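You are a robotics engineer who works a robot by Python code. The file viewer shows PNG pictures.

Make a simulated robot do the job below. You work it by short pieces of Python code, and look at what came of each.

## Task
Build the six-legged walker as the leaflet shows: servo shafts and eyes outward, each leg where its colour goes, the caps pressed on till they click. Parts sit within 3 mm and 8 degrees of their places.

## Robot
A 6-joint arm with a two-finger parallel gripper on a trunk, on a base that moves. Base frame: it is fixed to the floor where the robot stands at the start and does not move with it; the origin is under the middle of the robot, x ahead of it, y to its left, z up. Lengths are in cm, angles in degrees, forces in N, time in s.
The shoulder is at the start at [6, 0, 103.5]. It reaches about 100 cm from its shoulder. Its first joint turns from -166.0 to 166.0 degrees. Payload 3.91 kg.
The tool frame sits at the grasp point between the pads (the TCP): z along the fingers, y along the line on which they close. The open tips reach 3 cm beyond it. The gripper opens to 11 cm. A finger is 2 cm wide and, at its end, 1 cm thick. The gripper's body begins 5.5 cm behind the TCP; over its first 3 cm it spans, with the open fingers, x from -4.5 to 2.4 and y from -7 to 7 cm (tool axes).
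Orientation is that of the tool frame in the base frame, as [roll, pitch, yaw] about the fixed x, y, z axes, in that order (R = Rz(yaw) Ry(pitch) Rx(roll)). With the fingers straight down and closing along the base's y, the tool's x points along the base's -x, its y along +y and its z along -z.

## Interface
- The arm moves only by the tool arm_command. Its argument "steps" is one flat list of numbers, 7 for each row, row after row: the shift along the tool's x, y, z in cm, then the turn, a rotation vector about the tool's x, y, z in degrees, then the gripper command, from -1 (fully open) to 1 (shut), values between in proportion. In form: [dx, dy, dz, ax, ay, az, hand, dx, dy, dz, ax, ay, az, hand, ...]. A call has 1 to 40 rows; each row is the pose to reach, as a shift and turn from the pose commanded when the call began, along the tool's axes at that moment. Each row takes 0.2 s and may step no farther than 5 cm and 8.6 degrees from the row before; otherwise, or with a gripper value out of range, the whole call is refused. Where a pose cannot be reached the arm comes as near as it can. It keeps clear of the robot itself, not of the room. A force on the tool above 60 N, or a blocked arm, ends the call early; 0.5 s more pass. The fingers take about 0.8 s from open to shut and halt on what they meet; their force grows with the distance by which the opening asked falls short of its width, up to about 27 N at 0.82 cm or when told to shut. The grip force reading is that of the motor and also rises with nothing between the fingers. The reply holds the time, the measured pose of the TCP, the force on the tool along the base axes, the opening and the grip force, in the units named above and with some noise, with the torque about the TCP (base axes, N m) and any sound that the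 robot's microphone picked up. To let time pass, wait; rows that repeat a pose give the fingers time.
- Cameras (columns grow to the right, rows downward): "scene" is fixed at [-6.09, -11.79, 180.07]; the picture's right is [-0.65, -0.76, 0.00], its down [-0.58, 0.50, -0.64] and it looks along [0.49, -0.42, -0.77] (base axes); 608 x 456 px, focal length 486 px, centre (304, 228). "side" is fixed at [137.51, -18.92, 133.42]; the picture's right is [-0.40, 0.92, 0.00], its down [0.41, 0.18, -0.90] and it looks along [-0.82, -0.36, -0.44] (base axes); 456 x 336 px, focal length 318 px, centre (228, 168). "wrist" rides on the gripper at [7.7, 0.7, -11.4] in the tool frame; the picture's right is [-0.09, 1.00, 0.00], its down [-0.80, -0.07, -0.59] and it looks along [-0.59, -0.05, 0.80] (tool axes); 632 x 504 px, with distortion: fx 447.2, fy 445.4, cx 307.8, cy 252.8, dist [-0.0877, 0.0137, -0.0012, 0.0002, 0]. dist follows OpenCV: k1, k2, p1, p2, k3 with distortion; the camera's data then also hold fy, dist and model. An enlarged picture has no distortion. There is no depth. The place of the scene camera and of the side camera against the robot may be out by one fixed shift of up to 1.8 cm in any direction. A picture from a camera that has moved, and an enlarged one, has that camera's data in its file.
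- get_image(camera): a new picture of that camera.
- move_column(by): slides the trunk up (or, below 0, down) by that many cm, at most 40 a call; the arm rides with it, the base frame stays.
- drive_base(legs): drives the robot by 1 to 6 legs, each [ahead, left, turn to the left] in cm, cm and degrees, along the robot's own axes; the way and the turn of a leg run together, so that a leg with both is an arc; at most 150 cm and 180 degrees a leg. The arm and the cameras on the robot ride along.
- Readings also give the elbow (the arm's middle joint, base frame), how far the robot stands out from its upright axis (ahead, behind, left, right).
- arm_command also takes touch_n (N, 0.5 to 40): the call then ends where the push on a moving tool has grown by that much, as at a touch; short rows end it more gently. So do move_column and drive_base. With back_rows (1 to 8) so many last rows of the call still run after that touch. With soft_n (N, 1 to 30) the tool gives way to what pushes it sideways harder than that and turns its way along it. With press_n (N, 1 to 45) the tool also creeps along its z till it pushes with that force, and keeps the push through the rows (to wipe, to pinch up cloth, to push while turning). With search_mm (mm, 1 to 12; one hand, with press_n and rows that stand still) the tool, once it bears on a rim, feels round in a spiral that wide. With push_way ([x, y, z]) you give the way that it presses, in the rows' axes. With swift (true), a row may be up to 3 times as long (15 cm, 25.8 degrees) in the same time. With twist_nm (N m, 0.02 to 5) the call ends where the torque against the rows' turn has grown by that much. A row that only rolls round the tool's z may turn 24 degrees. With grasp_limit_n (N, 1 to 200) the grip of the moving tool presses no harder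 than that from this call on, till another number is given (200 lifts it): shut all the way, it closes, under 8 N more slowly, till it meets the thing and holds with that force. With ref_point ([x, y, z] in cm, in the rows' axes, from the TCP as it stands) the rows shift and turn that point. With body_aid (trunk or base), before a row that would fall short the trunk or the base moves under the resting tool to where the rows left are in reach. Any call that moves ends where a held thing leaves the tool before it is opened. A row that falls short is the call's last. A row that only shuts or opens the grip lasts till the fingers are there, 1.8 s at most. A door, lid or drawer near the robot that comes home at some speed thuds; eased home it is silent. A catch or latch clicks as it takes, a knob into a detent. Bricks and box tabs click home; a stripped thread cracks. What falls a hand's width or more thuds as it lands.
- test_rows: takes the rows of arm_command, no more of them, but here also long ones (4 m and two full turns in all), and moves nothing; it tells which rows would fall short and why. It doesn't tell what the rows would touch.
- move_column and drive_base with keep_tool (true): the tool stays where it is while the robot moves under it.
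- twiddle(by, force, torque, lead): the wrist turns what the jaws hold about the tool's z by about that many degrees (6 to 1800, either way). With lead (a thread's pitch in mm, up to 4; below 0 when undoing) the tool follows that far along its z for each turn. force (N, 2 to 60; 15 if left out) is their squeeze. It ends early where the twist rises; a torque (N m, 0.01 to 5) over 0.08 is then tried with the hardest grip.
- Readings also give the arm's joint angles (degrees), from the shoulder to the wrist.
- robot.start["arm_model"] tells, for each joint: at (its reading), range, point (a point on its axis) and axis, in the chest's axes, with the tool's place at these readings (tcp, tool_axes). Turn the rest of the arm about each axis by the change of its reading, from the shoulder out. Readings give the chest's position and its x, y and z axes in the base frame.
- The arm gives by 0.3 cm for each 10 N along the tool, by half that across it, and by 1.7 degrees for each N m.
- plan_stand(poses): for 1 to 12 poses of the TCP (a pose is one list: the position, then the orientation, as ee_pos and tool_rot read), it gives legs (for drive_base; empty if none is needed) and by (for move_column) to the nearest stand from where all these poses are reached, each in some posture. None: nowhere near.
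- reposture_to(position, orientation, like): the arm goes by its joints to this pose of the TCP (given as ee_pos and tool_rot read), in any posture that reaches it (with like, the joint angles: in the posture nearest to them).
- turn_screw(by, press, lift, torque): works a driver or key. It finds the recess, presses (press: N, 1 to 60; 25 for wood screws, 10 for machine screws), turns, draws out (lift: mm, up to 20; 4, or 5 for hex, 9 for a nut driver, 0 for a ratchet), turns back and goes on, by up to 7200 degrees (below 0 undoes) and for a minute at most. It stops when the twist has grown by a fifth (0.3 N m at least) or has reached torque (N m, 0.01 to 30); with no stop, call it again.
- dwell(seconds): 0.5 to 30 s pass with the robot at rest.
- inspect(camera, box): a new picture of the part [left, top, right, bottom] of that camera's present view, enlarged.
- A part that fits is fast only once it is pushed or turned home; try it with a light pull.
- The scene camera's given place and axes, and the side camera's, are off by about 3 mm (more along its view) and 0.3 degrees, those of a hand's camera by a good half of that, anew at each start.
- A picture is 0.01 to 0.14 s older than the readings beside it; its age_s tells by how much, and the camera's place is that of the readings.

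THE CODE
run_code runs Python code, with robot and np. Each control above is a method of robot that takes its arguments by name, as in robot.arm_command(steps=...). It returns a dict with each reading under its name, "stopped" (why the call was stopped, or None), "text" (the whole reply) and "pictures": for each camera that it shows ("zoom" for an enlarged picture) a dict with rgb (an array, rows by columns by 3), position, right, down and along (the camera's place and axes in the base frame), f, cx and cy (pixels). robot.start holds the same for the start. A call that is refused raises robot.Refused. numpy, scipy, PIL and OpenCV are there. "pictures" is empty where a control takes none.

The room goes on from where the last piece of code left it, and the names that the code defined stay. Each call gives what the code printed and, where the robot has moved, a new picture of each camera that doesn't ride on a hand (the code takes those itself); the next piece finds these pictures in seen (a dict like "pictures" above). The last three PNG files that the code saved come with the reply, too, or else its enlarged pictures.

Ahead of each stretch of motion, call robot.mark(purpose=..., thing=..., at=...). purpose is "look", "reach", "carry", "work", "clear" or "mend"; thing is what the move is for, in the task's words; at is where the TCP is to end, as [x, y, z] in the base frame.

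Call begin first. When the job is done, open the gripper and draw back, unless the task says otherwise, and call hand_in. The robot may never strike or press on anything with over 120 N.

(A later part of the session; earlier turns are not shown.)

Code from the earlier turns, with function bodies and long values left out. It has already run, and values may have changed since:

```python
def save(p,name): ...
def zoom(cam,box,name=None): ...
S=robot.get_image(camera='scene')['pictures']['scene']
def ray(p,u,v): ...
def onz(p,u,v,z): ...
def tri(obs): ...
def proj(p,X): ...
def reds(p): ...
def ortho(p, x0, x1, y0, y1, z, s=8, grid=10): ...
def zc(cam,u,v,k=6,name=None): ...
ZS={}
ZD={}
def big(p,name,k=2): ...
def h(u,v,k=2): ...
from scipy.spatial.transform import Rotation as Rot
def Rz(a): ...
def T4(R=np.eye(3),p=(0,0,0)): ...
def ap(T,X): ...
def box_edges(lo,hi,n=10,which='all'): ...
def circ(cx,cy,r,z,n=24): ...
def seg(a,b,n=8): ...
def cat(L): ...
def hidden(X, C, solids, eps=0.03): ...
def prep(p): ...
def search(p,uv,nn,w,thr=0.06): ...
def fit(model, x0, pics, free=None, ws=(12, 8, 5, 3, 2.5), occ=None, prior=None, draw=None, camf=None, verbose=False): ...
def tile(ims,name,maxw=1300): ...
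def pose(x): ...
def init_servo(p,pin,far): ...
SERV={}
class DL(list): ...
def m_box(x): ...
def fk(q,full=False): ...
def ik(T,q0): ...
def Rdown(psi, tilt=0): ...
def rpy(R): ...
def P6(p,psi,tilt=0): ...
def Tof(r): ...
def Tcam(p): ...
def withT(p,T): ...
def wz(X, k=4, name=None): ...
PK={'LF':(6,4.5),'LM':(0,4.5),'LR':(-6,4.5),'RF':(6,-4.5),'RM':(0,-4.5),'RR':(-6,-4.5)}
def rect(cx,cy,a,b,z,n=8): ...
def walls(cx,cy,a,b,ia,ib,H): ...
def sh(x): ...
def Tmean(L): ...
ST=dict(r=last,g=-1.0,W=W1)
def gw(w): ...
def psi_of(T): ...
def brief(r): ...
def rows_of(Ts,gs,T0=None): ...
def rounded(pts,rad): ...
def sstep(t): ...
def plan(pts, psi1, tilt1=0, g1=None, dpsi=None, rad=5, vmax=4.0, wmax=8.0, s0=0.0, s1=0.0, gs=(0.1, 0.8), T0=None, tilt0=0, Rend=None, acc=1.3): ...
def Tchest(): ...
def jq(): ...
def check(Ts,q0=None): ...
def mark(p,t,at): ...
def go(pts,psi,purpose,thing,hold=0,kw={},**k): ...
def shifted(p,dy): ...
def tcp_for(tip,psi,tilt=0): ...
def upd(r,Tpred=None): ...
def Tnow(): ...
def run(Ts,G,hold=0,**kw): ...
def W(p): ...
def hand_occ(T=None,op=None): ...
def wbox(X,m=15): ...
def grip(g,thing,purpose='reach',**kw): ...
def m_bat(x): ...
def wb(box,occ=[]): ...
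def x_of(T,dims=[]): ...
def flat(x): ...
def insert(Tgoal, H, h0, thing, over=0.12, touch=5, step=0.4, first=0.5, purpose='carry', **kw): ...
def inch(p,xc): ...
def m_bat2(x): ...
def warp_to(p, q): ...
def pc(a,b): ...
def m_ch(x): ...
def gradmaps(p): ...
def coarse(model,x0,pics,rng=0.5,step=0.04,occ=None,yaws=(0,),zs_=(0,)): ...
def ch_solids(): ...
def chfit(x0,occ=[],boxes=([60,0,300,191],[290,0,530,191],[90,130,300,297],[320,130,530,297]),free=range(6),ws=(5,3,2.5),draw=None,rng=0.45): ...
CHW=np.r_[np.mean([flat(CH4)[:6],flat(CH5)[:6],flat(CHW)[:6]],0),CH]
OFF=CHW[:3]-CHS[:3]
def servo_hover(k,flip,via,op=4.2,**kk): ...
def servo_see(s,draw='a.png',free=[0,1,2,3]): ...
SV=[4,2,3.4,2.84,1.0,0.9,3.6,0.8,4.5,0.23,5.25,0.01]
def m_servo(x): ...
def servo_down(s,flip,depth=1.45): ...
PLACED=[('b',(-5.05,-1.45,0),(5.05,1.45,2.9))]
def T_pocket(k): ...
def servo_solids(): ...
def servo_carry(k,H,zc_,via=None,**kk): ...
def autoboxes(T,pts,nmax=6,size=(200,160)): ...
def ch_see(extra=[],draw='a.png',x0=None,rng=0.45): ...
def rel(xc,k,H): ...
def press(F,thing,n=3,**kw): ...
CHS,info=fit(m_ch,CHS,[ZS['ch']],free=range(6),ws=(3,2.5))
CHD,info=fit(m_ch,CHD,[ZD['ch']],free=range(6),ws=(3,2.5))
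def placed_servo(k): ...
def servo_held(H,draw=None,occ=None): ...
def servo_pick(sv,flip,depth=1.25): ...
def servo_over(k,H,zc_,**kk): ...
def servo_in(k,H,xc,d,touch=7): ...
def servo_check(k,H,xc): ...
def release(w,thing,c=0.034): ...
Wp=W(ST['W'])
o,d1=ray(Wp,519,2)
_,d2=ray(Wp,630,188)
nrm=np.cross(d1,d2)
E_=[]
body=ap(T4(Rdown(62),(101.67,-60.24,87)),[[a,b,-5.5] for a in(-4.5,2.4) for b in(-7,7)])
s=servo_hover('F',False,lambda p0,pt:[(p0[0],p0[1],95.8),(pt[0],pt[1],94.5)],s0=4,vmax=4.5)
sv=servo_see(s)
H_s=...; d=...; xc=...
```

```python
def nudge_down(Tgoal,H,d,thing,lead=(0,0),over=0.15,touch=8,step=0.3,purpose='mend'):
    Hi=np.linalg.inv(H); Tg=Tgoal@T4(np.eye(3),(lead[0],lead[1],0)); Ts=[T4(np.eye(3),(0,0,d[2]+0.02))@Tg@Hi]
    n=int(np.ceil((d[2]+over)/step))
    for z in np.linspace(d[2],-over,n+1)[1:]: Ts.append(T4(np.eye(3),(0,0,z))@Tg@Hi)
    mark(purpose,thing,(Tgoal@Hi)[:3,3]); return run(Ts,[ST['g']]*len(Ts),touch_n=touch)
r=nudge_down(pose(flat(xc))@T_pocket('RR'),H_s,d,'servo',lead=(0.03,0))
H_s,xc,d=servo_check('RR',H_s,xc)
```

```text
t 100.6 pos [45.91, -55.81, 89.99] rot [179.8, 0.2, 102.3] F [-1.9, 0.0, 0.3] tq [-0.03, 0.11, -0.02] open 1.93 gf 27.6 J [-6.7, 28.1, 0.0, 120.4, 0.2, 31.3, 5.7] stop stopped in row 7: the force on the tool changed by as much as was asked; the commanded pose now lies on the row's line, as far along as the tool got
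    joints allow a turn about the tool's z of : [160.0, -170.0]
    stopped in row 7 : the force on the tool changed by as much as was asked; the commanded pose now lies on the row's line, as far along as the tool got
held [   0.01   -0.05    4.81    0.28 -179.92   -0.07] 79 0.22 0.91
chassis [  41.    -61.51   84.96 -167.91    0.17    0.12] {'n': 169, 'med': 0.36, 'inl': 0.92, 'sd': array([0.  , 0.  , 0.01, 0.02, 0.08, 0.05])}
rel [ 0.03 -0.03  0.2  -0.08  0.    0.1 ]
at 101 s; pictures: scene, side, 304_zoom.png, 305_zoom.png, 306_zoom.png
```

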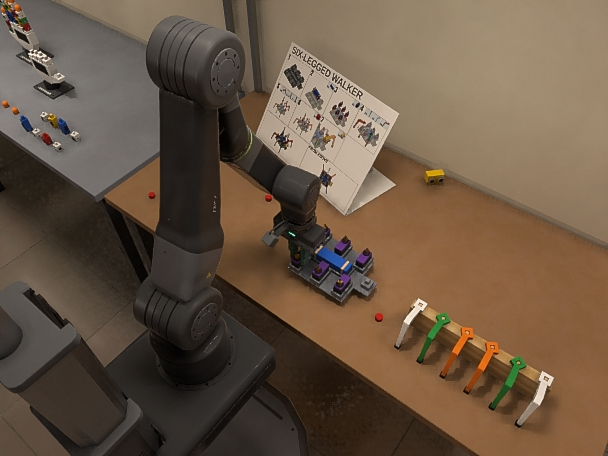

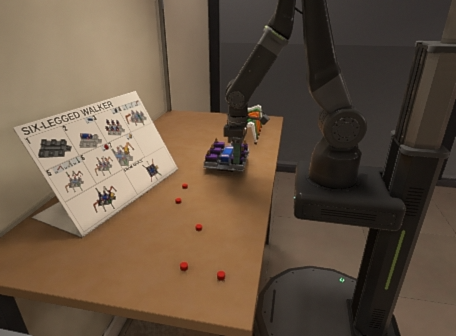

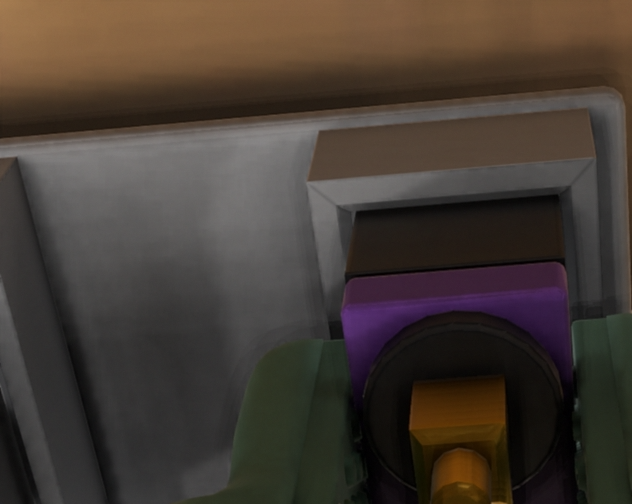

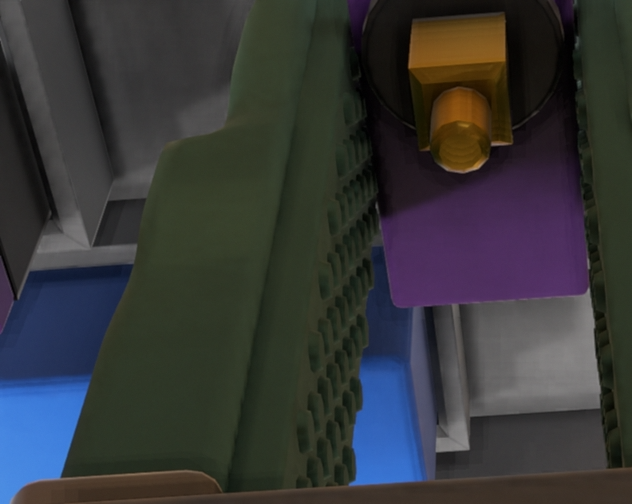

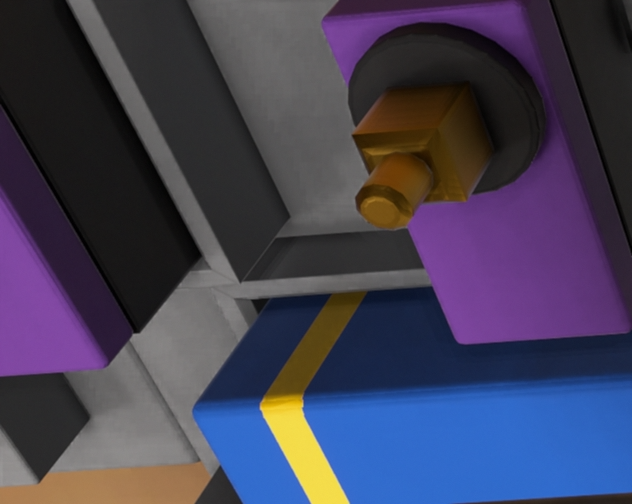

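```python
OFS=CHW[:3]-np.array([41.06,-60.66,85.10]); OFD=CHW[:3]-CHD[:3]; print(OFS,OFD)
def sS(p): q=dict(p); q['position']=np.array(p['position'])+OFS; return q
def sD(p): q=dict(p); q['position']=np.array(p['position'])+OFD; return q
# leg: origin hub top centre, x along the leg. dims: alpha,s,t,q,w,kx,kz,ex,ez,fx,fz,x0
LG=[0,2.2,0.9,0.88,1.2,5.45,2.05,6.85,1.75,8.3,-6.6,1.05]
def m_leg(x):
    al,s,t,q,w,kx,kz,ex,ez,fx,fz,x0=x[6:18]; A=T4(Rz(al))
    P1,T1=cat([rect(0,0,s/2,s/2,0,14),rect(0,0,q/2,q/2,0,8),rect(0,0,s/2,s/2,-t,8)]+[seg((i*s/2,j*s/2,0),(i*s/2,j*s/2,-t),4) for i in(-1,1) for j in(-1,1)])
    P1=ap(A,P1);T1=T1@A[:3,:3].T
    k=~((P1[:,0]>0.8)&(np.abs(P1[:,1])<0.72)); E=[(P1[k],T1[k])]
    for j in(-1,1):
        E+=[seg((x0+0.3,j*w/2,0.3*kz/(kx-x0)),(kx,j*w/2,kz),20),seg((kx,j*w/2,kz),(ex,j*w/2,ez),6),seg((ex,j*w/2,ez),(fx,j*0.42,fz),16)]
    E+=[seg((kx,-w/2,kz),(kx,w/2,kz),6),seg((ex,-w/2,ez),(ex,w/2,ez),6)]
    P,Tn=cat(E)
    a=np.arctan2(kz,kx-x0); Lf=np.hypot(kz,kx-x0); Tf=T4(Rot.from_euler('y',-a).as_matrix(),(x0,0,0))
    b=np.arctan2(fz-ez,fx-ex); Lt=np.hypot(fz-ez,fx-ex); Tt=T4(Rot.from_euler('y',-b).as_matrix(),(ex,0,ez))
    sol=[('T',A,[('b',(-s/2,-s/2,-t),(s/2,s/2,0))]),('T',Tf,[('b',(-0.1,-w/2,-1.0),(Lf,w/2,0))]),('b',(kx,-w/2,0.4),(ex,w/2,ez)),('T',Tt,[('b',(0,-0.42,-0.9),(Lt,0.42,0))])]
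    return pose(x),P,Tn,sol
ZH=89.85+OFS[2]
legini={'W1':('l1',(674,214),(501,437),0),'G1':('l1',(947,378),(786,611),-35),'O1':('l2',(578,128),(424,377),35),'O2':('l2',(877,303),(735,567),35),'G2':('l3',(593,69),(463,348),-35),'W2':('l3',(920,261),(803,557),0)}
LEG={};ims=DL()
for k,(pn,c,e,al) in legini.items():
    p=sS(ZS[pn]); a=onz(p,*h(*c),ZH); b_=onz(p,*h(*e),ZH+1.75); yaw=np.degrees(np.arctan2(*(b_-a)[1::-1]))
    x=np.r_[a,yaw,0,0,LG]; x[6]=al
    x,info=fit(m_leg,x,[p],free=[0,1,3]+list(range(6,18)),ws=(8,5,3,2.5),prior=[(7+i,LG[1+i],0.1) for i in range(11)],draw=ims); LEG[k]=x; print(k,x[:4],x[6:],info['med'],info['inl'])
tile(ims,'a.png')
```

```text
[-0.09 -0.89 -0.14] [-0.34 -0.39 -0.24]
W1 [ 18.53 -66.54  89.71 102.38] [ 0.6   2.2   0.89  0.83  1.2   5.28  2.06  6.79  1.76  8.02 -6.55  1.02] 0.18 0.89
G1 [ 13.25 -67.69  89.71 102.67] [-34.75   2.2    0.94   0.77   1.21   5.45   2.36   6.77   1.74   8.19  -6.63   1.  ] 0.34 0.95
O1 [  7.94 -68.85  89.71 102.17] [34.71  2.2   0.94  0.84  1.2   5.41  2.11  6.78  1.75  8.21 -6.58  1.03] 0.35 0.94
O2 [  2.64 -70.01  89.71 101.94] [34.71  2.2   0.94  0.84  1.22  5.37  2.04  6.8   1.78  8.3  -6.58  1.06] 0.27 0.93
G2 [ -2.66 -71.16  89.71 101.78] [-33.22   2.19   0.95   0.83   1.21   5.42   2.2    6.77   1.74   8.31  -6.65   0.97] 0.25 0.95
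W2 [ -7.97 -72.33  89.71 101.13] [ 0.47  2.21  0.87  0.83  1.22  5.5   2.44  6.76  1.7   8.36 -6.63  0.94] 0.22 0.91
at 101 s; pictures: none, as the robot has not moved
```

View /workdir/runs/start0/a.png

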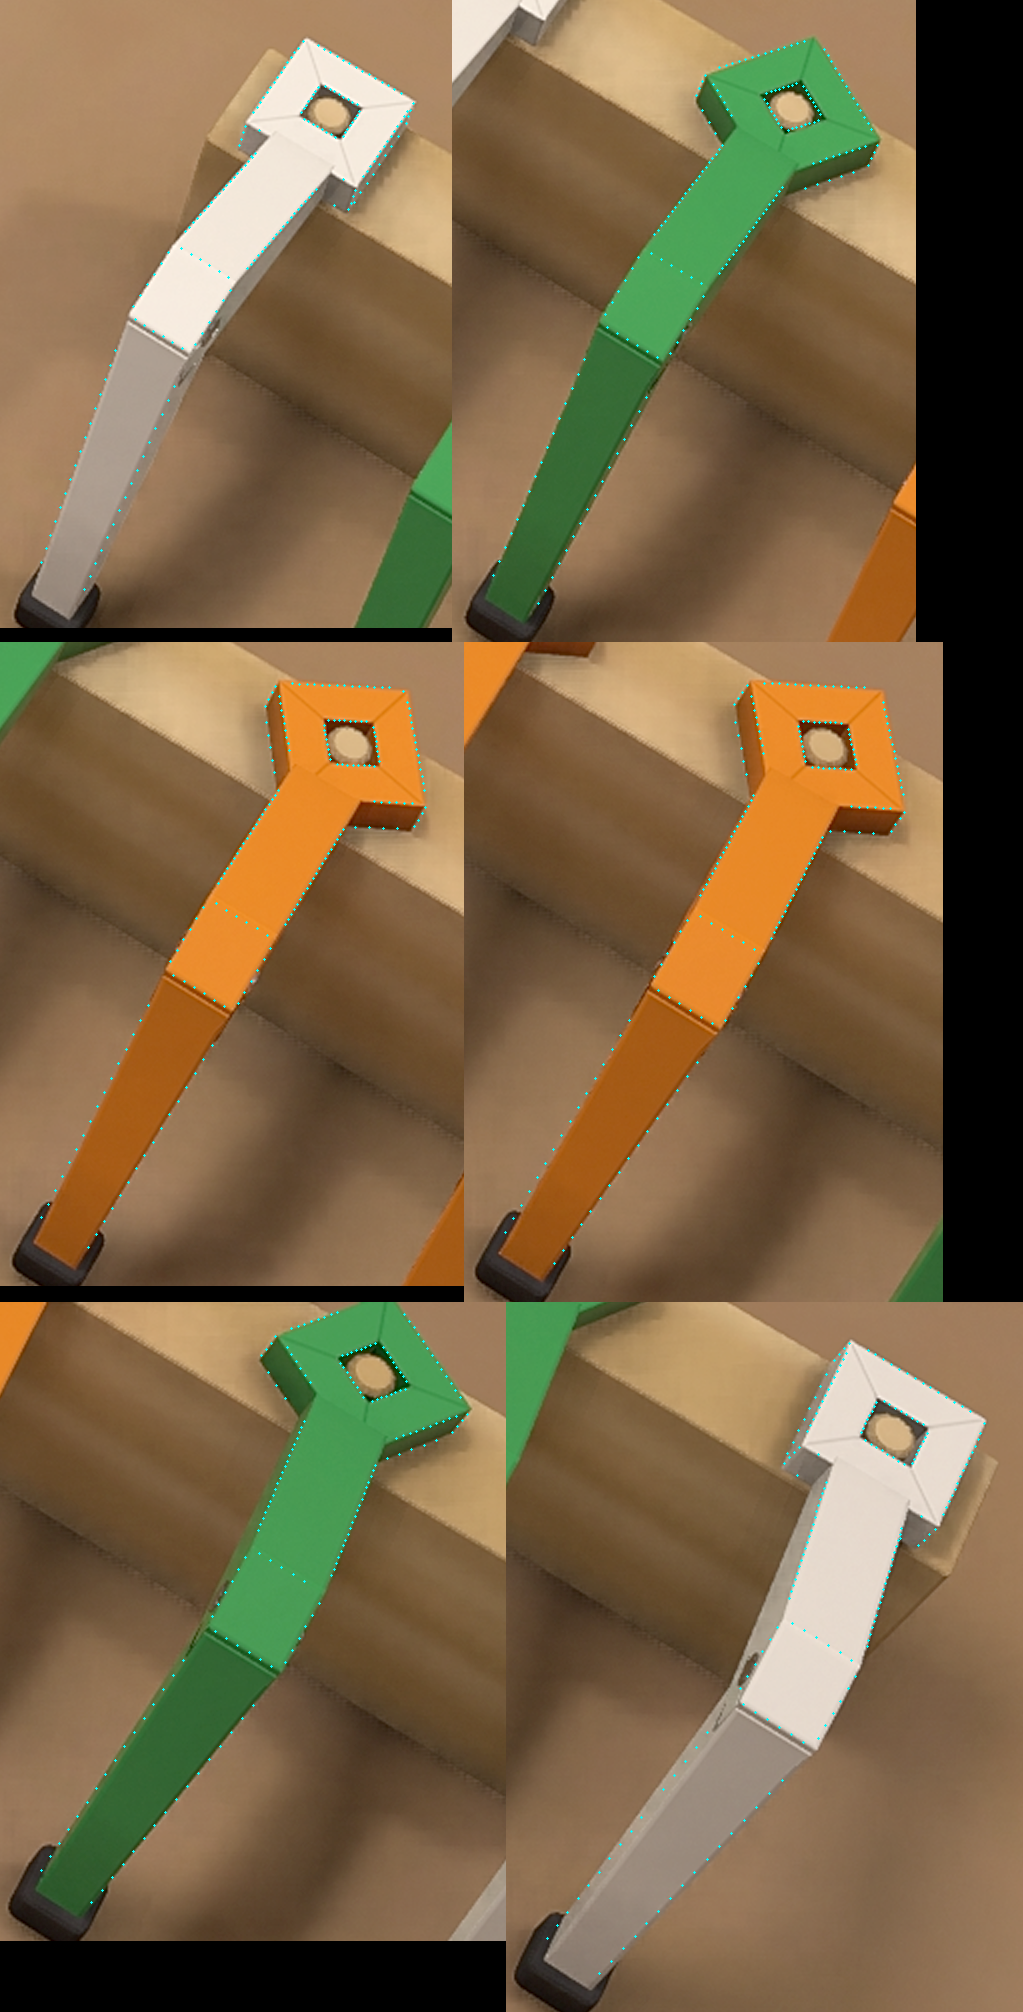

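```python
# seated servo, origin on the shaft axis at plate level. dims: H,Hb,hc,sq,hs,rp,hp,rc,back
SH=[3.52,2.98,3.75,0.8,4.55,0.235,5.42,0.9,3.0]
def m_shaft(x):
    H,Hb,hc,sq,hs,rp,hp,rc,bk=x[6:15]
    b1=((-bk,-1,1.5),(4-bk,1,Hb));b2=((-bk+.01,-.99,Hb),(4-bk-.01,.99,H-0.02));b3=((-sq/2,-sq/2,hc),(sq/2,sq/2,hs))
    E=[box_edges(*b1,n=10,which='nobot'),box_edges(*b2,n=10,which='top'),circ(0,0,rc,H,24),circ(0,0,rc-.02,hc-.02,24),box_edges(*b3,n=6),circ(0,0,rp,hp-0.08,16)]
    P,Tn=cat(E); return pose(x),P,Tn,[('b',*b1),('b',*b2),('b',*b3),('c',0,0,rc,H,hc),('c',0,0,rp,hs,hp-0.08)]
def T_shaft(k): return T_pocket(k)@T4(np.eye(3),(1,0,0))
def shaft_pts(k): return ap(T_shaft(k),[[a,b,c] for a in(-3,1) for b in(-1,1) for c in(2.5,5.5)])
zd=zc('side',228,152); zs=zc('scene',333,262)
for k in('RM','RF'):
    pw=wbox(ap(pose(xc),shaft_pts(k)),5)
    pics=[inch(pw,xc),inch(zs,CHS),inch(zd,CHD)]
    others=[s_ for s_ in PLACED if not(s_[0]=='T' and np.allclose(s_[1][:2,3],PK[k]))]
    hocc=[('T',np.linalg.inv(pose(xc)),hand_occ()+[('T',Tnow(),[('b',(-3,-7.5,-14),(3,7.5,-4.5)),('b',(-2.2,-1.1,1),(2.2,1.1,4.8))])])]
    x,info=fit(m_shaft,x_of(T_shaft(k),SH),pics,free=[0,1,3]+list(range(6,15)),occ=others+hocc,ws=(8,5,3,2.5),prior=[(6+i,SH[i],0.1) for i in range(9)],draw='a.png' if k=='RM' else 'b.png'); print(k,x[:4],x[6:],info)
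```

```text
RM [  0.02  -5.47   0.   -89.58] [3.64 2.97 3.69 0.81 4.58 0.24 5.49 0.92 3.  ] {'n': 438, 'med': 0.42, 'inl': 0.83, 'sd': array([0.  , 0.  , 0.13, 0.01, 0.01, 0.01, 0.  , 0.01, 0.  , 0.01, 0.  , 0.  ])}
RF [  5.99  -5.46   0.   -89.7 ] [3.61 2.95 3.86 0.73 4.72 0.38 5.17 0.91 2.98] {'n': 321, 'med': 0.35, 'inl': 0.89, 'sd': array([0.  , 0.01, 0.1 , 0.01, 0.01, 0.01, 0.01, 0.03, 0.01, 0.03, 0.  , 0.01])}
at 101 s; pictures: a.png, b.png
```

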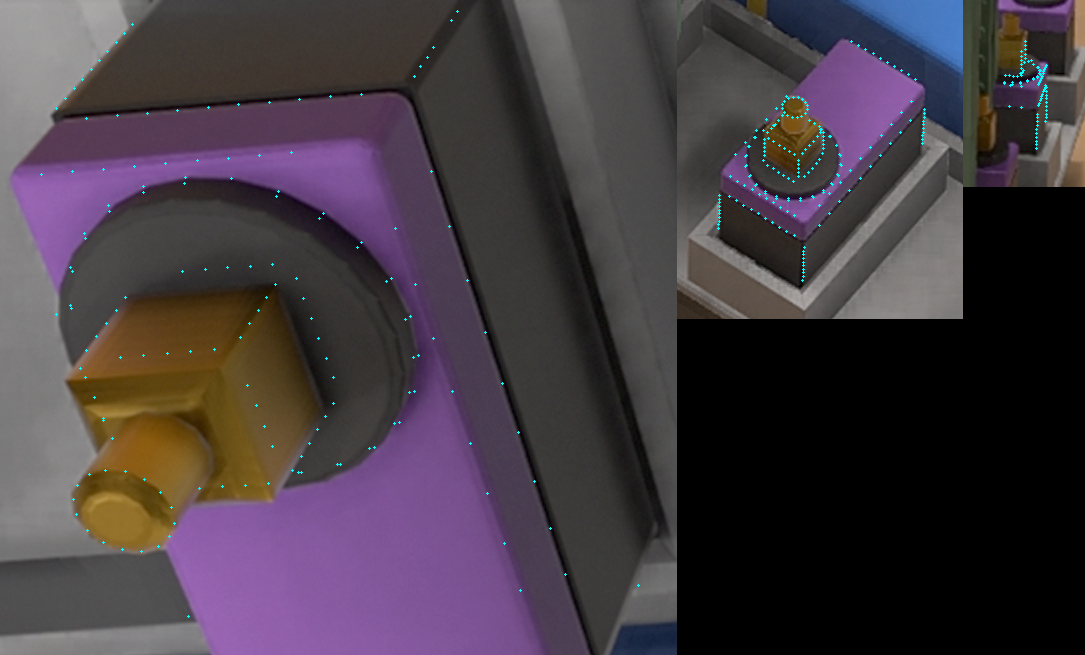

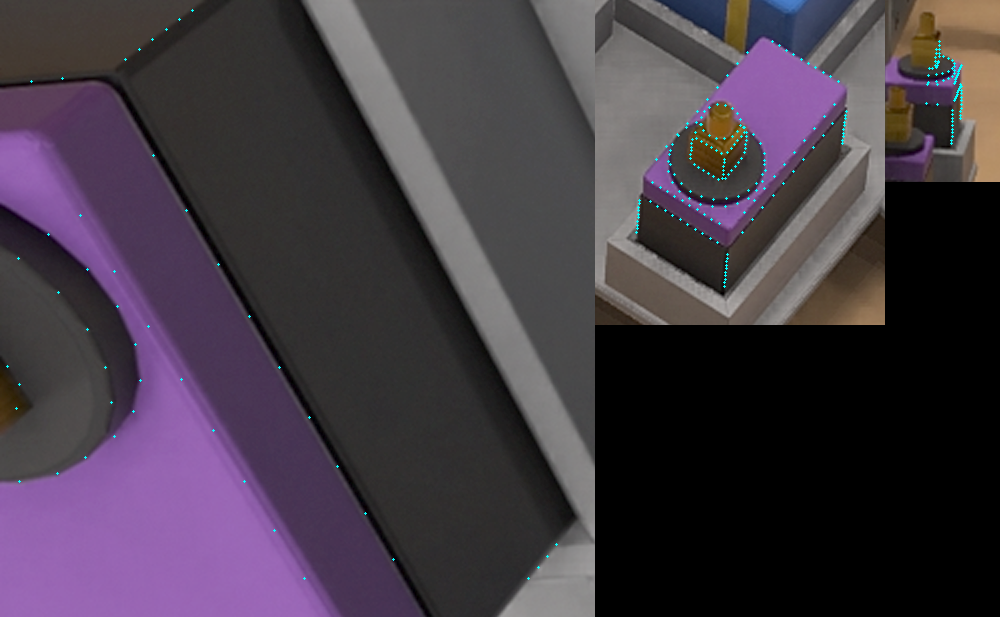

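```python
SH=[3.6,2.97,3.88,0.8,4.72,0.24,5.58,0.9,3.0]
k='RM'; pw=wbox(ap(pose(xc),shaft_pts(k)),5); pics=[inch(pw,xc),inch(zs,CHS),inch(zd,CHD)]
others=[s_ for s_ in PLACED if not(s_[0]=='T' and np.allclose(s_[1][:2,3],PK[k]))]
x,info=fit(m_shaft,x_of(T_shaft(k),SH),pics,free=[0,1,3]+list(range(6,15)),occ=others+hocc,ws=(10,8,5,3,2.5),prior=[(6+i,SH[i],0.05) for i in range(9)],draw='a.png'); print(k,x[:4],x[6:],info)
for k,pn in [('A','s3'),('C','s2'),('D','s2'),('B','bat')]:
    x0=np.r_[SERV[k][:6],SV]; x0[10]=1.0; x0=coarse(m_servo,x0,[ZD[pn]],rng=0.9,step=0.04)
    x,info=fit(m_servo,x0,[ZD[pn]],free=[0,1,3,6,8,9],ws=(5,3,2.5),prior=[(6,4,0.02)],draw='b.png' if k=='D' else None); print(k,x[:4],x[6:10],info['med'])
```

```text
RM [  0.02  -5.47   0.   -89.78] [3.62 2.96 3.88 0.79 4.77 0.24 5.49 0.91 3.  ] {'n': 431, 'med': 0.41, 'inl': 0.88, 'sd': array([0.  , 0.  , 0.11, 0.01, 0.01, 0.01, 0.01, 0.01, 0.  , 0.01, 0.  , 0.  ])}
A [  64.18  -43.63   82.44 -100.19] [3.99 2.   3.48 2.86] 0.21
C [ 77.64 -61.09  82.44 165.21] [3.99 2.   3.5  2.87] 0.18
D [ 89.68 -62.71  82.44 100.2 ] [4.   2.   3.5  2.86] 0.26
B [ 36.66 -81.14  82.44 -68.68] [3.99 2.   3.52 2.88] 0.23
at 101 s; pictures: a.png, b.png
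```

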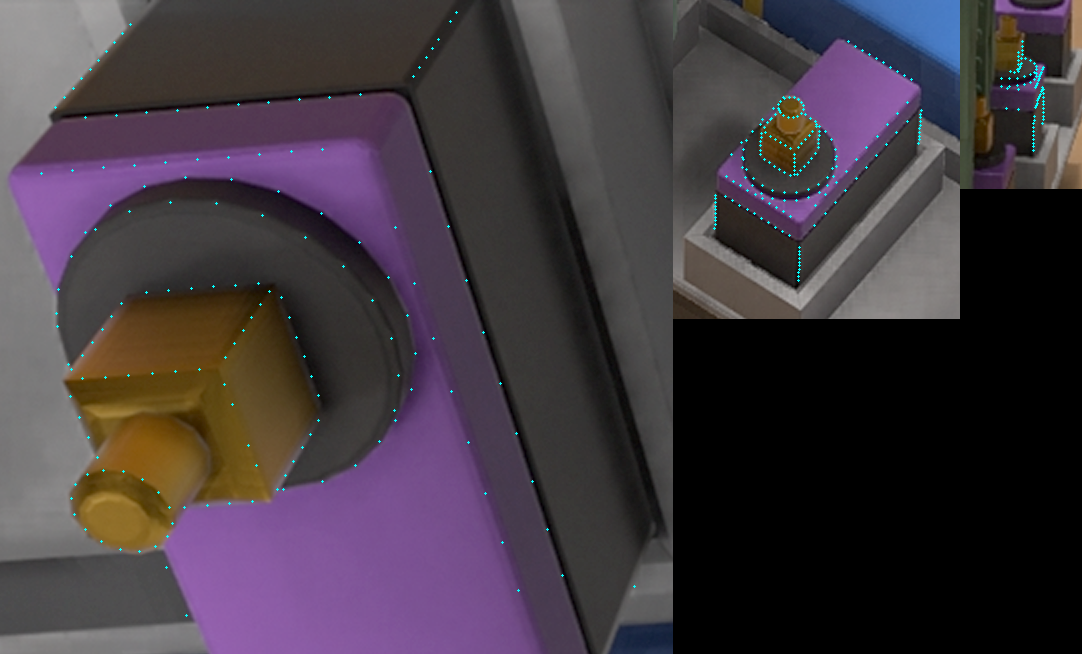

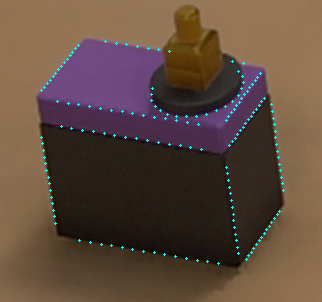

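```python
SH=[3.61,2.97,3.89,0.8,4.78,0.24,5.55,0.905,3.0]
r=release(3.6,'servo'); placed_servo('RR')
LG=[0,2.2,0.9,0.84,1.2,5.42,2.1,6.78,1.75,8.25,-6.6,1.02]
ALPHA={'W':0,'G':-35,'O':35}
for k in LEG: LEG[k][6:]=LG; LEG[k][6]=ALPHA[k[0]]
XG=2.65
def leg_hover(k,flip,via,op=3.4,**kk):
    s=LEG[k].copy(); psi=s[3]+(180 if flip else 0)
    pt=tcp_for(ap(pose(s),[XG,0,2.6]),psi); p0=Tnow()[:3,3]
    kk.setdefault('rad',4); kk.setdefault('s0',3); kk.setdefault('s1',1)
    r=go(list(via(p0,pt))+[pt],psi,'reach',{'W':'white','G':'green','O':'orange'}[k[0]]+' leg',g1=gw(op),**kk); return s
def leg_pics(T):
    return [wbox(ap(T,[[a,b,c] for a in(-1.6,2.5) for b in(-1.6,1.6) for c in(-.9,.5)]),6),wbox(ap(T,[[a,b,c] for a in(2,7.5) for b in(-.8,.8) for c in(0,2.2)]),6)]
s=leg_hover('G1',False,lambda p0,pt:[(p0[0],p0[1],97.5),(pt[0],pt[1],97.5)])
PL=leg_pics(pose(s)); x=coarse(m_leg,s,PL,rng=0.5,step=0.03,yaws=(-1,0,1))
x,info=fit(m_leg,x,PL,free=[0,1,2,3],ws=(8,5,3,2.5),draw='a.png'); print(x[:6],x[:4]-s[:4],info); lv=x
x2,info=fit(m_leg,x,PL,free=[0,1,2,3,6,8,9,10,11,12,13,14,17],ws=(5,3,2.5),prior=[(6+i,s[6+i],0.1) for i in range(1,12)]); print(x2,info)
save(ST['W'],'b.png')
```

```text
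t 101.3 pos [45.88, -55.82, 89.96] rot [179.9, 0.1, 102.3] F [-0.5, 0.4, 0.3] tq [-0.03, 0.05, -0.03] open 3.62 gf 0.1 J [-6.9, 28.2, 0.0, 120.4, 0.2, 31.3, 5.8] stop None
    mean force : [-1.14, -0.39, -0.17]
    joints allow a turn about the tool's z of : [160.0, -170.0]
    dev [-0.06 -0.01 -0.01  0.13  0.09 -0.01]
rows 14 ik err 0.0 q end [ 41.  39.  86.   0.  55. -42.] min [ -7.  18.  85.   0.  34. -42.] max [ 41.  39. 120.   0.  58.   6.]
t 105.1 pos [12.76, -65.25, 94.82] rot [179.9, 0.0, 102.8] F [-1.1, -0.2, 0.8] tq [0.02, -0.07, 0.01] open 3.42 gf 0.0 J [40.4, 38.8, 0.0, 86.2, 0.1, 55.0, -41.8] stop None
    joints allow a turn about the tool's z of : [210.0, -130.0]
    dev [ 0.11 -0.02 -0.07 -0.09  0.02 -0.17]
[ 13.18 -67.67  89.62 101.94   0.     0.  ] [-0.07  0.02 -0.09 -0.73] {'n': 204, 'med': 0.52, 'inl': 0.75, 'sd': array([0.  , 0.01, 0.01, 0.04])}
[ 13.19 -67.73  89.53 101.99   0.     0.   -33.47   2.2    0.98   0.84   1.21   5.4    2.09   6.8    1.67   8.25  -6.6    1.  ] {'n': 224, 'med': 0.31, 'inl': 0.81, 'sd': array([0.  , 0.03, 0.04, 0.05, 0.35, 0.02, 0.  , 0.01, 0.03, 0.06, 0.03, 0.11, 0.07])}
at 105 s; pictures: scene, side, a.png, b.png
```

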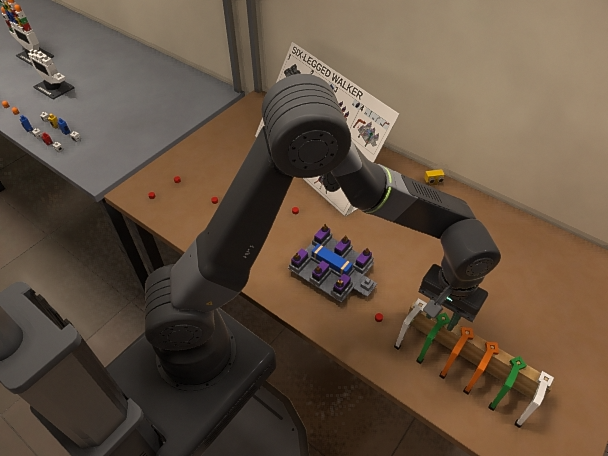

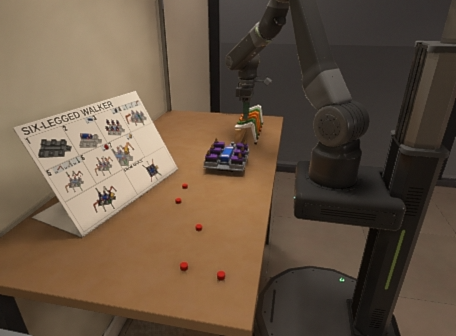

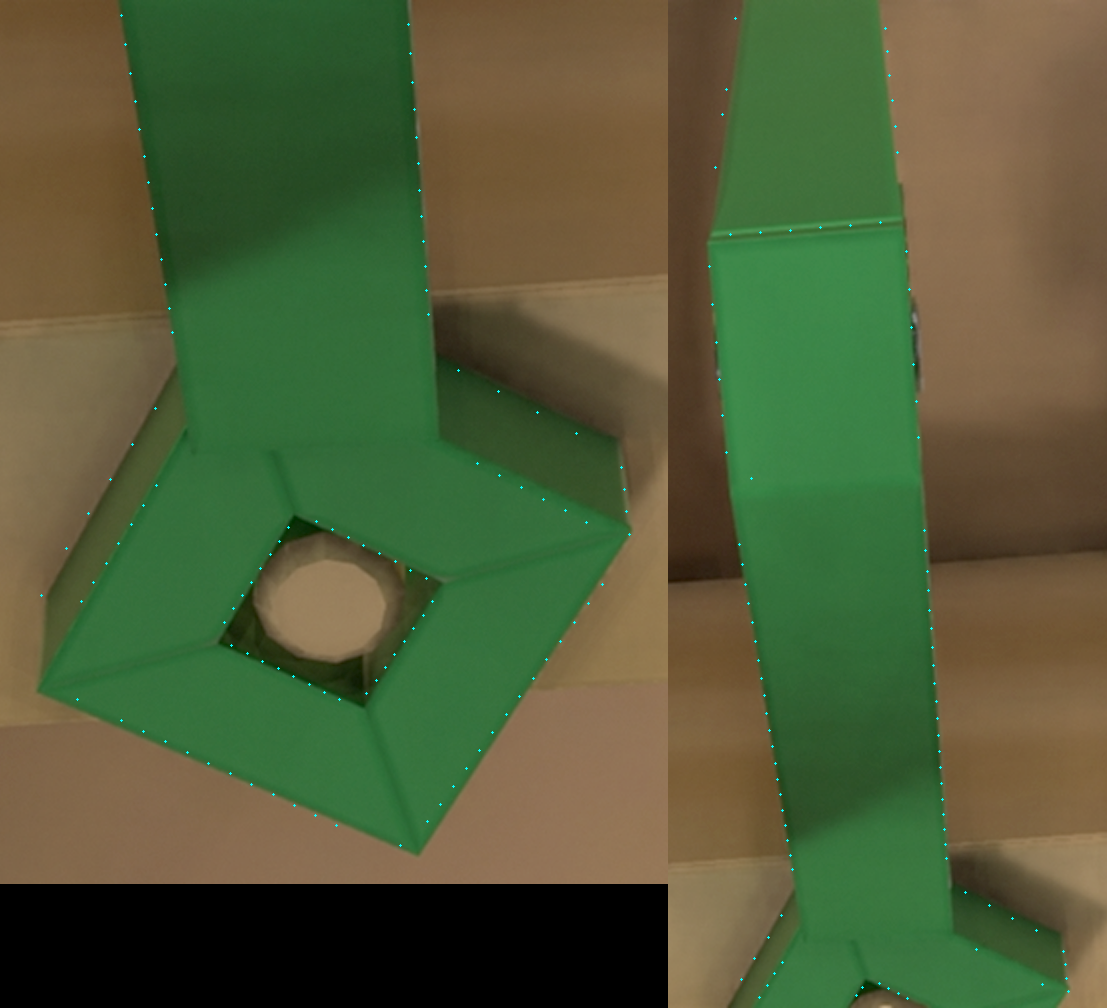

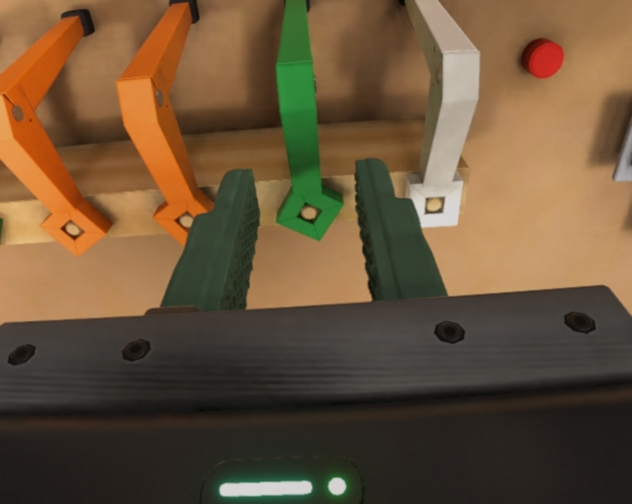

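```python
def m_leg(x):
    al,s,t,q,w,kx,kz,ex,ez,fx,fz,x0=x[6:18]; A=T4(Rz(al))
    P1,T1=cat([rect(0,0,s/2,s/2,0,18),rect(0,0,q/2,q/2,0,12),rect(0,0,s/2,s/2,-t,10)]+[seg((i*s/2,j*s/2,0),(i*s/2,j*s/2,-t),4) for i in(-1,1) for j in(-1,1)])
    A0=Rz(round(al/35)*35); Q=P1@A0.T; base=cat([rect(0,0,1.1,1.1,0,18),rect(0,0,.42,.42,0,12),rect(0,0,1.1,1.1,-t,10)]+[seg((i*1.1,j*1.1,0),(i*1.1,j*1.1,-t),4) for i in(-1,1) for j in(-1,1)])[0]@A0.T
    P1=ap(A,P1);T1=T1@A[:3,:3].T
    k=~((base[:,0]>0.8)&(np.abs(base[:,1])<0.72)); E=[(P1[k],T1[k])]
    for j in(-1,1):
        E+=[seg((x0+0.3,j*w/2,0.3*kz/(kx-x0)-.04),(kx,j*w/2,kz-.04),24),seg((kx,j*w/2,kz-.04),(ex,j*w/2,ez-.04),8)]
    E+=[seg((kx,-w/2,kz),(kx,w/2,kz),8),seg((ex,-w/2,ez),(ex,w/2,ez),8)]
    P,Tn=cat(E)
    a=np.arctan2(kz,kx-x0); Lf=np.hypot(kz,kx-x0); Tf=T4(Rot.from_euler('y',-a).as_matrix(),(x0,0,0))
    b=np.arctan2(fz-ez,fx-ex); Lt=np.hypot(fz-ez,fx-ex); Tt=T4(Rot.from_euler('y',-b).as_matrix(),(ex,0,ez))
    sol=[('T',A,[('b',(-s/2,-s/2,-t),(s/2,s/2,0))]),('T',Tf,[('b',(-0.1,-w/2,-1.0),(Lf,w/2,-.04))]),('b',(kx,-w/2,0.4),(ex,w/2,ez-.04)),('T',Tt,[('b',(0,-0.42,-0.9),(Lt,0.42,0))])]
    return pose(x),P,Tn,sol
res=[]
for k in('W1','G1','O1','O2'):
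    s=LEG[k].copy(); s[8]=1.0; PL=leg_pics(pose(s)); x=coarse(m_leg,s,PL,rng=0.3,step=0.03,zs_=(-.2,-.1,0))
    x,info=fit(m_leg,x,PL,free=[0,1,2,3],ws=(10,6,3))
    x,info=fit(m_leg,x,PL,free=[0,1,2,3,6,8,9,10,11,12,13,14,17],ws=(10,6,4,3,2.5),prior=[(6+i,s[6+i],0.1) for i in range(1,12)],draw={'G1':'a.png','W1':'b.png'}.get(k)); print(k,x[:4],x[6:],info['n'],info['med'],info['inl']); res.append(x)
```

```text
W1 [ 18.4  -66.36  89.93 102.32] [-0.11  2.2   0.93  0.83  1.19  5.16  1.95  6.63  1.58  8.25 -6.6   0.8 ] 191 0.14 0.96
G1 [ 13.17 -67.55  89.82 101.99] [-31.81   2.2    0.91   0.83   1.19   5.3    2.1    6.7    1.74   8.25  -6.6    0.81] 279 0.18 0.95
O1 [  7.74 -68.98  89.36 101.53] [32.46  2.2   0.93  0.79  1.24  5.39  2.01  6.82  1.56  8.25 -6.6   0.98] 179 0.14 0.98
O2 [  2.57 -69.86  89.75 101.06] [32.93  2.2   0.93  0.84  1.21  5.32  2.07  6.69  1.59  8.25 -6.6   0.81] 289 0.23 0.96
at 105 s; pictures: b.png, a.png
```

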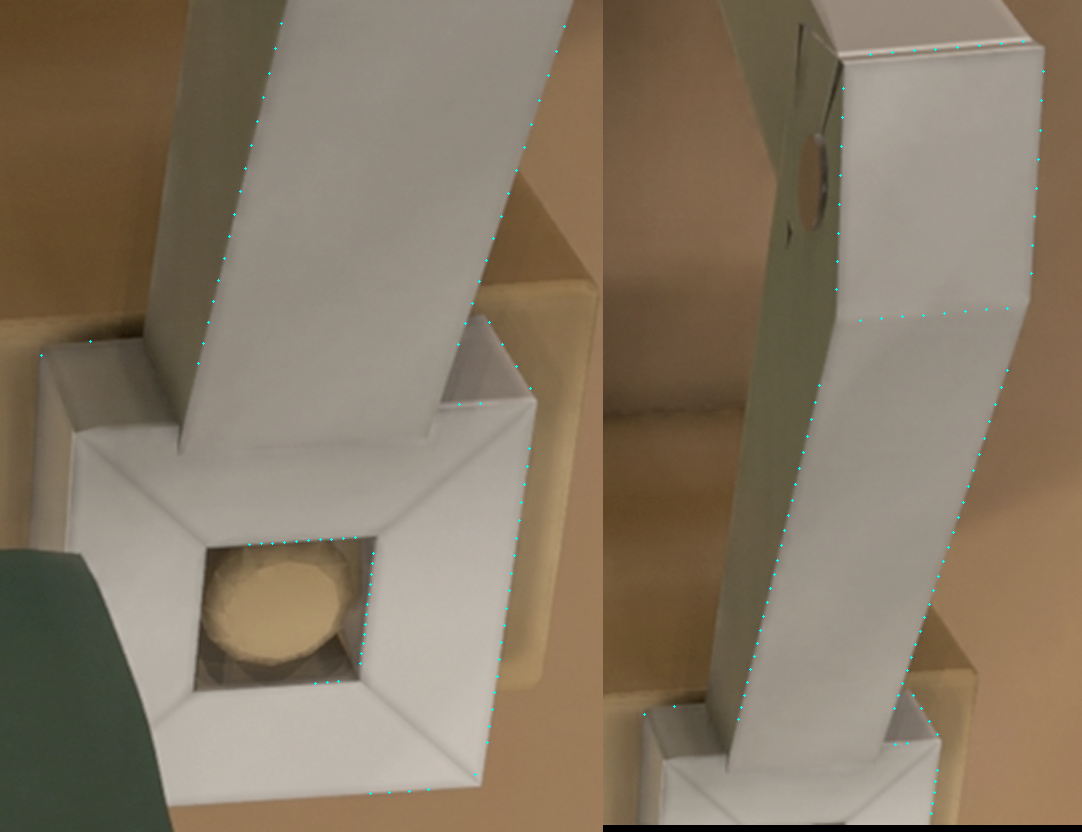

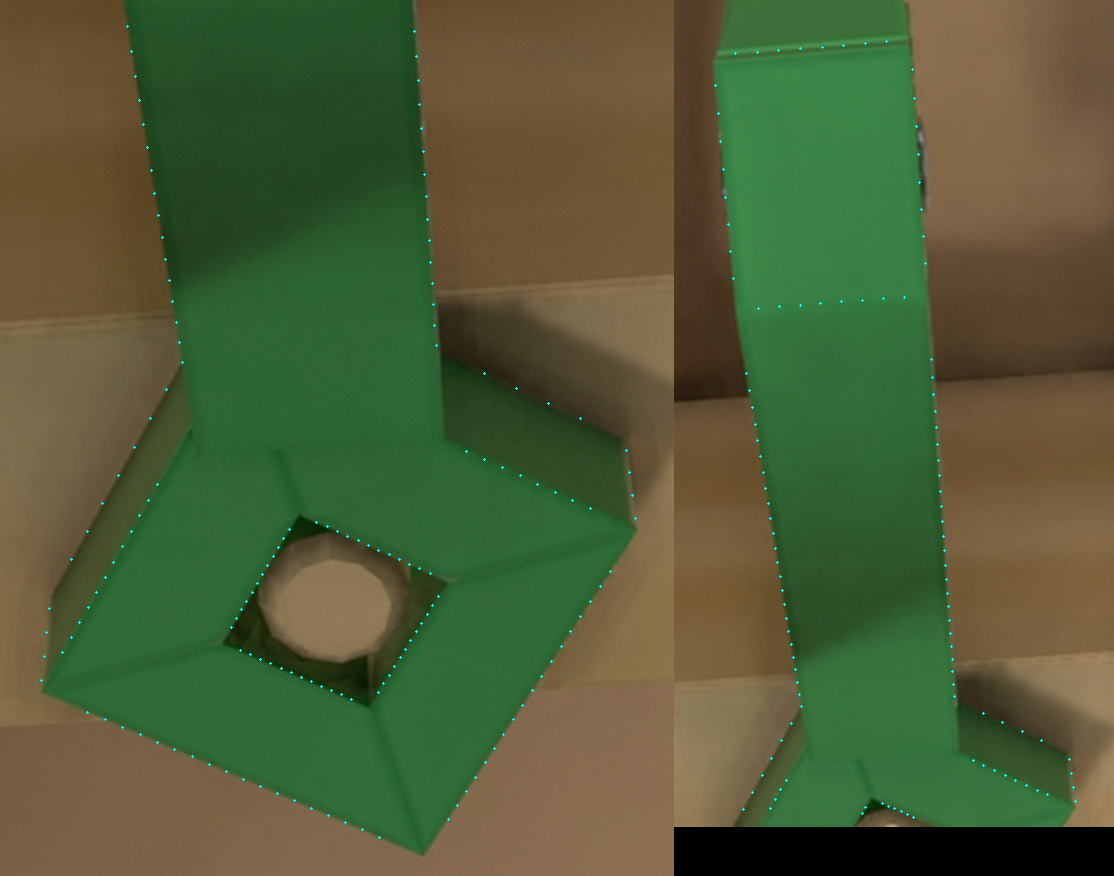

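```python
LG=[0,2.205,0.92,0.835,1.195,5.3,2.07,6.7,1.68,8.25,-6.6,0.81]; ALPHA={'W':0,'G':-32.2,'O':32.2}
for k in LEG: LEG[k][6:]=LG; LEG[k][6]=ALPHA[k[0]]
def leg_see(s,draw='a.png',rng=0.4,refine=True,free=[0,1,2,3],zs_=(-.1,0,.1)):
    PL=leg_pics(pose(s)); x=coarse(m_leg,s,PL,rng=rng,step=0.03,yaws=(-1,0,1),zs_=zs_)
    x,info=fit(m_leg,x,PL,free=free,ws=(8,5,3) if refine else (6,4,3,2.5),draw=None if refine else draw)
    if refine: x,info=fit(m_leg,x,PL,free=list(free)+[6,10,11,12,13,14],ws=(8,5,3,2.5),prior=[(6,s[6],1.0)]+[(i,LG[i-6],0.03) for i in(10,11,12,13,14)],draw=draw)
    print('leg',x[:6],x[[6,10,11,12,13,14]],info['n'],info['med'],info['inl']); return x
def legname(k): return {'W':'white','G':'green','O':'orange'}[k[0]]+' leg'
def leg_down(s,flip,k):
    psi=s[3]+(180 if flip else 0); g=tcp_for(ap(pose(s),[XG,0,-0.85]),psi); p0=Tnow()[:3,3]
    Ts,G=plan([(g[0],g[1],p0[2]-1.0),g],psi,rad=1,s1=1.5,vmax=2.0,g1=gw(2.9),gs=(0.5,1)); mark('reach',legname(k),g)
    return run(Ts,G)
lv=leg_see(np.r_[res[1][:6],LEG['G1'][6:]],None)
r=leg_down(lv,False,'G1')
l2=leg_see(lv,'a.png',rng=0.25); print('H open',x_of(np.linalg.inv(Tnow())@pose(l2)))
r=grip(1.0,'green leg')
l3=leg_see(l2,'b.png',rng=0.2,refine=False,zs_=(-.05,0,.05)); H_l=np.linalg.inv(Tnow())@pose(l3); print('H',x_of(H_l))
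save(ST['W'],'c.png')
```

```text
leg [ 13.17 -67.58  89.77 102.01   0.     0.  ] [-31.87   1.19   5.3    2.07   6.71   1.68] 266 0.17 0.95
t 106.3 pos [12.6, -65.21, 91.36] rot [179.7, -0.1, 102.0] F [0.4, -1.0, -0.6] tq [0.01, -0.02, -0.01] open 2.93 gf 0.1 J [40.6, 42.1, 0.0, 87.3, 0.1, 50.7, -41.1] stop None
    joints allow a turn about the tool's z of : [210.0, -130.0]
    dev [-0.06 -0.12 -0.18 -0.27  0.11 -0.04]
leg [ 13.14 -67.6   89.68 102.08   0.     0.  ] [-32.1    1.19   5.3    2.05   6.74   1.68] 278 0.25 0.96
H open [  -2.46    0.01    1.65   -0.04 -179.73   -0.11]
t 107.3 pos [12.6, -65.22, 91.39] rot [179.7, -0.1, 102.0] F [0.3, 0.5, 0.5] tq [-0.01, 0.0, 0.04] open 1.08 gf 27.6 J [40.6, 42.2, 0.0, 87.2, 0.2, 50.8, -41.2] stop None
    mean force : [0.22, 0.1, 0.23]
    joints allow a turn about the tool's z of : [210.0, -130.0]
    dev [-0.   -0.01  0.03 -0.03  0.02 -0.01]
leg [ 13.08 -67.6   89.69 102.41   0.     0.  ] [-32.1    1.19   5.3    2.05   6.74   1.68] 112 0.19 0.94
H [  -2.45   -0.05    1.66   -0.36 -179.71   -0.11]
at 107 s; pictures: scene, side, a.png, b.png, c.png
```

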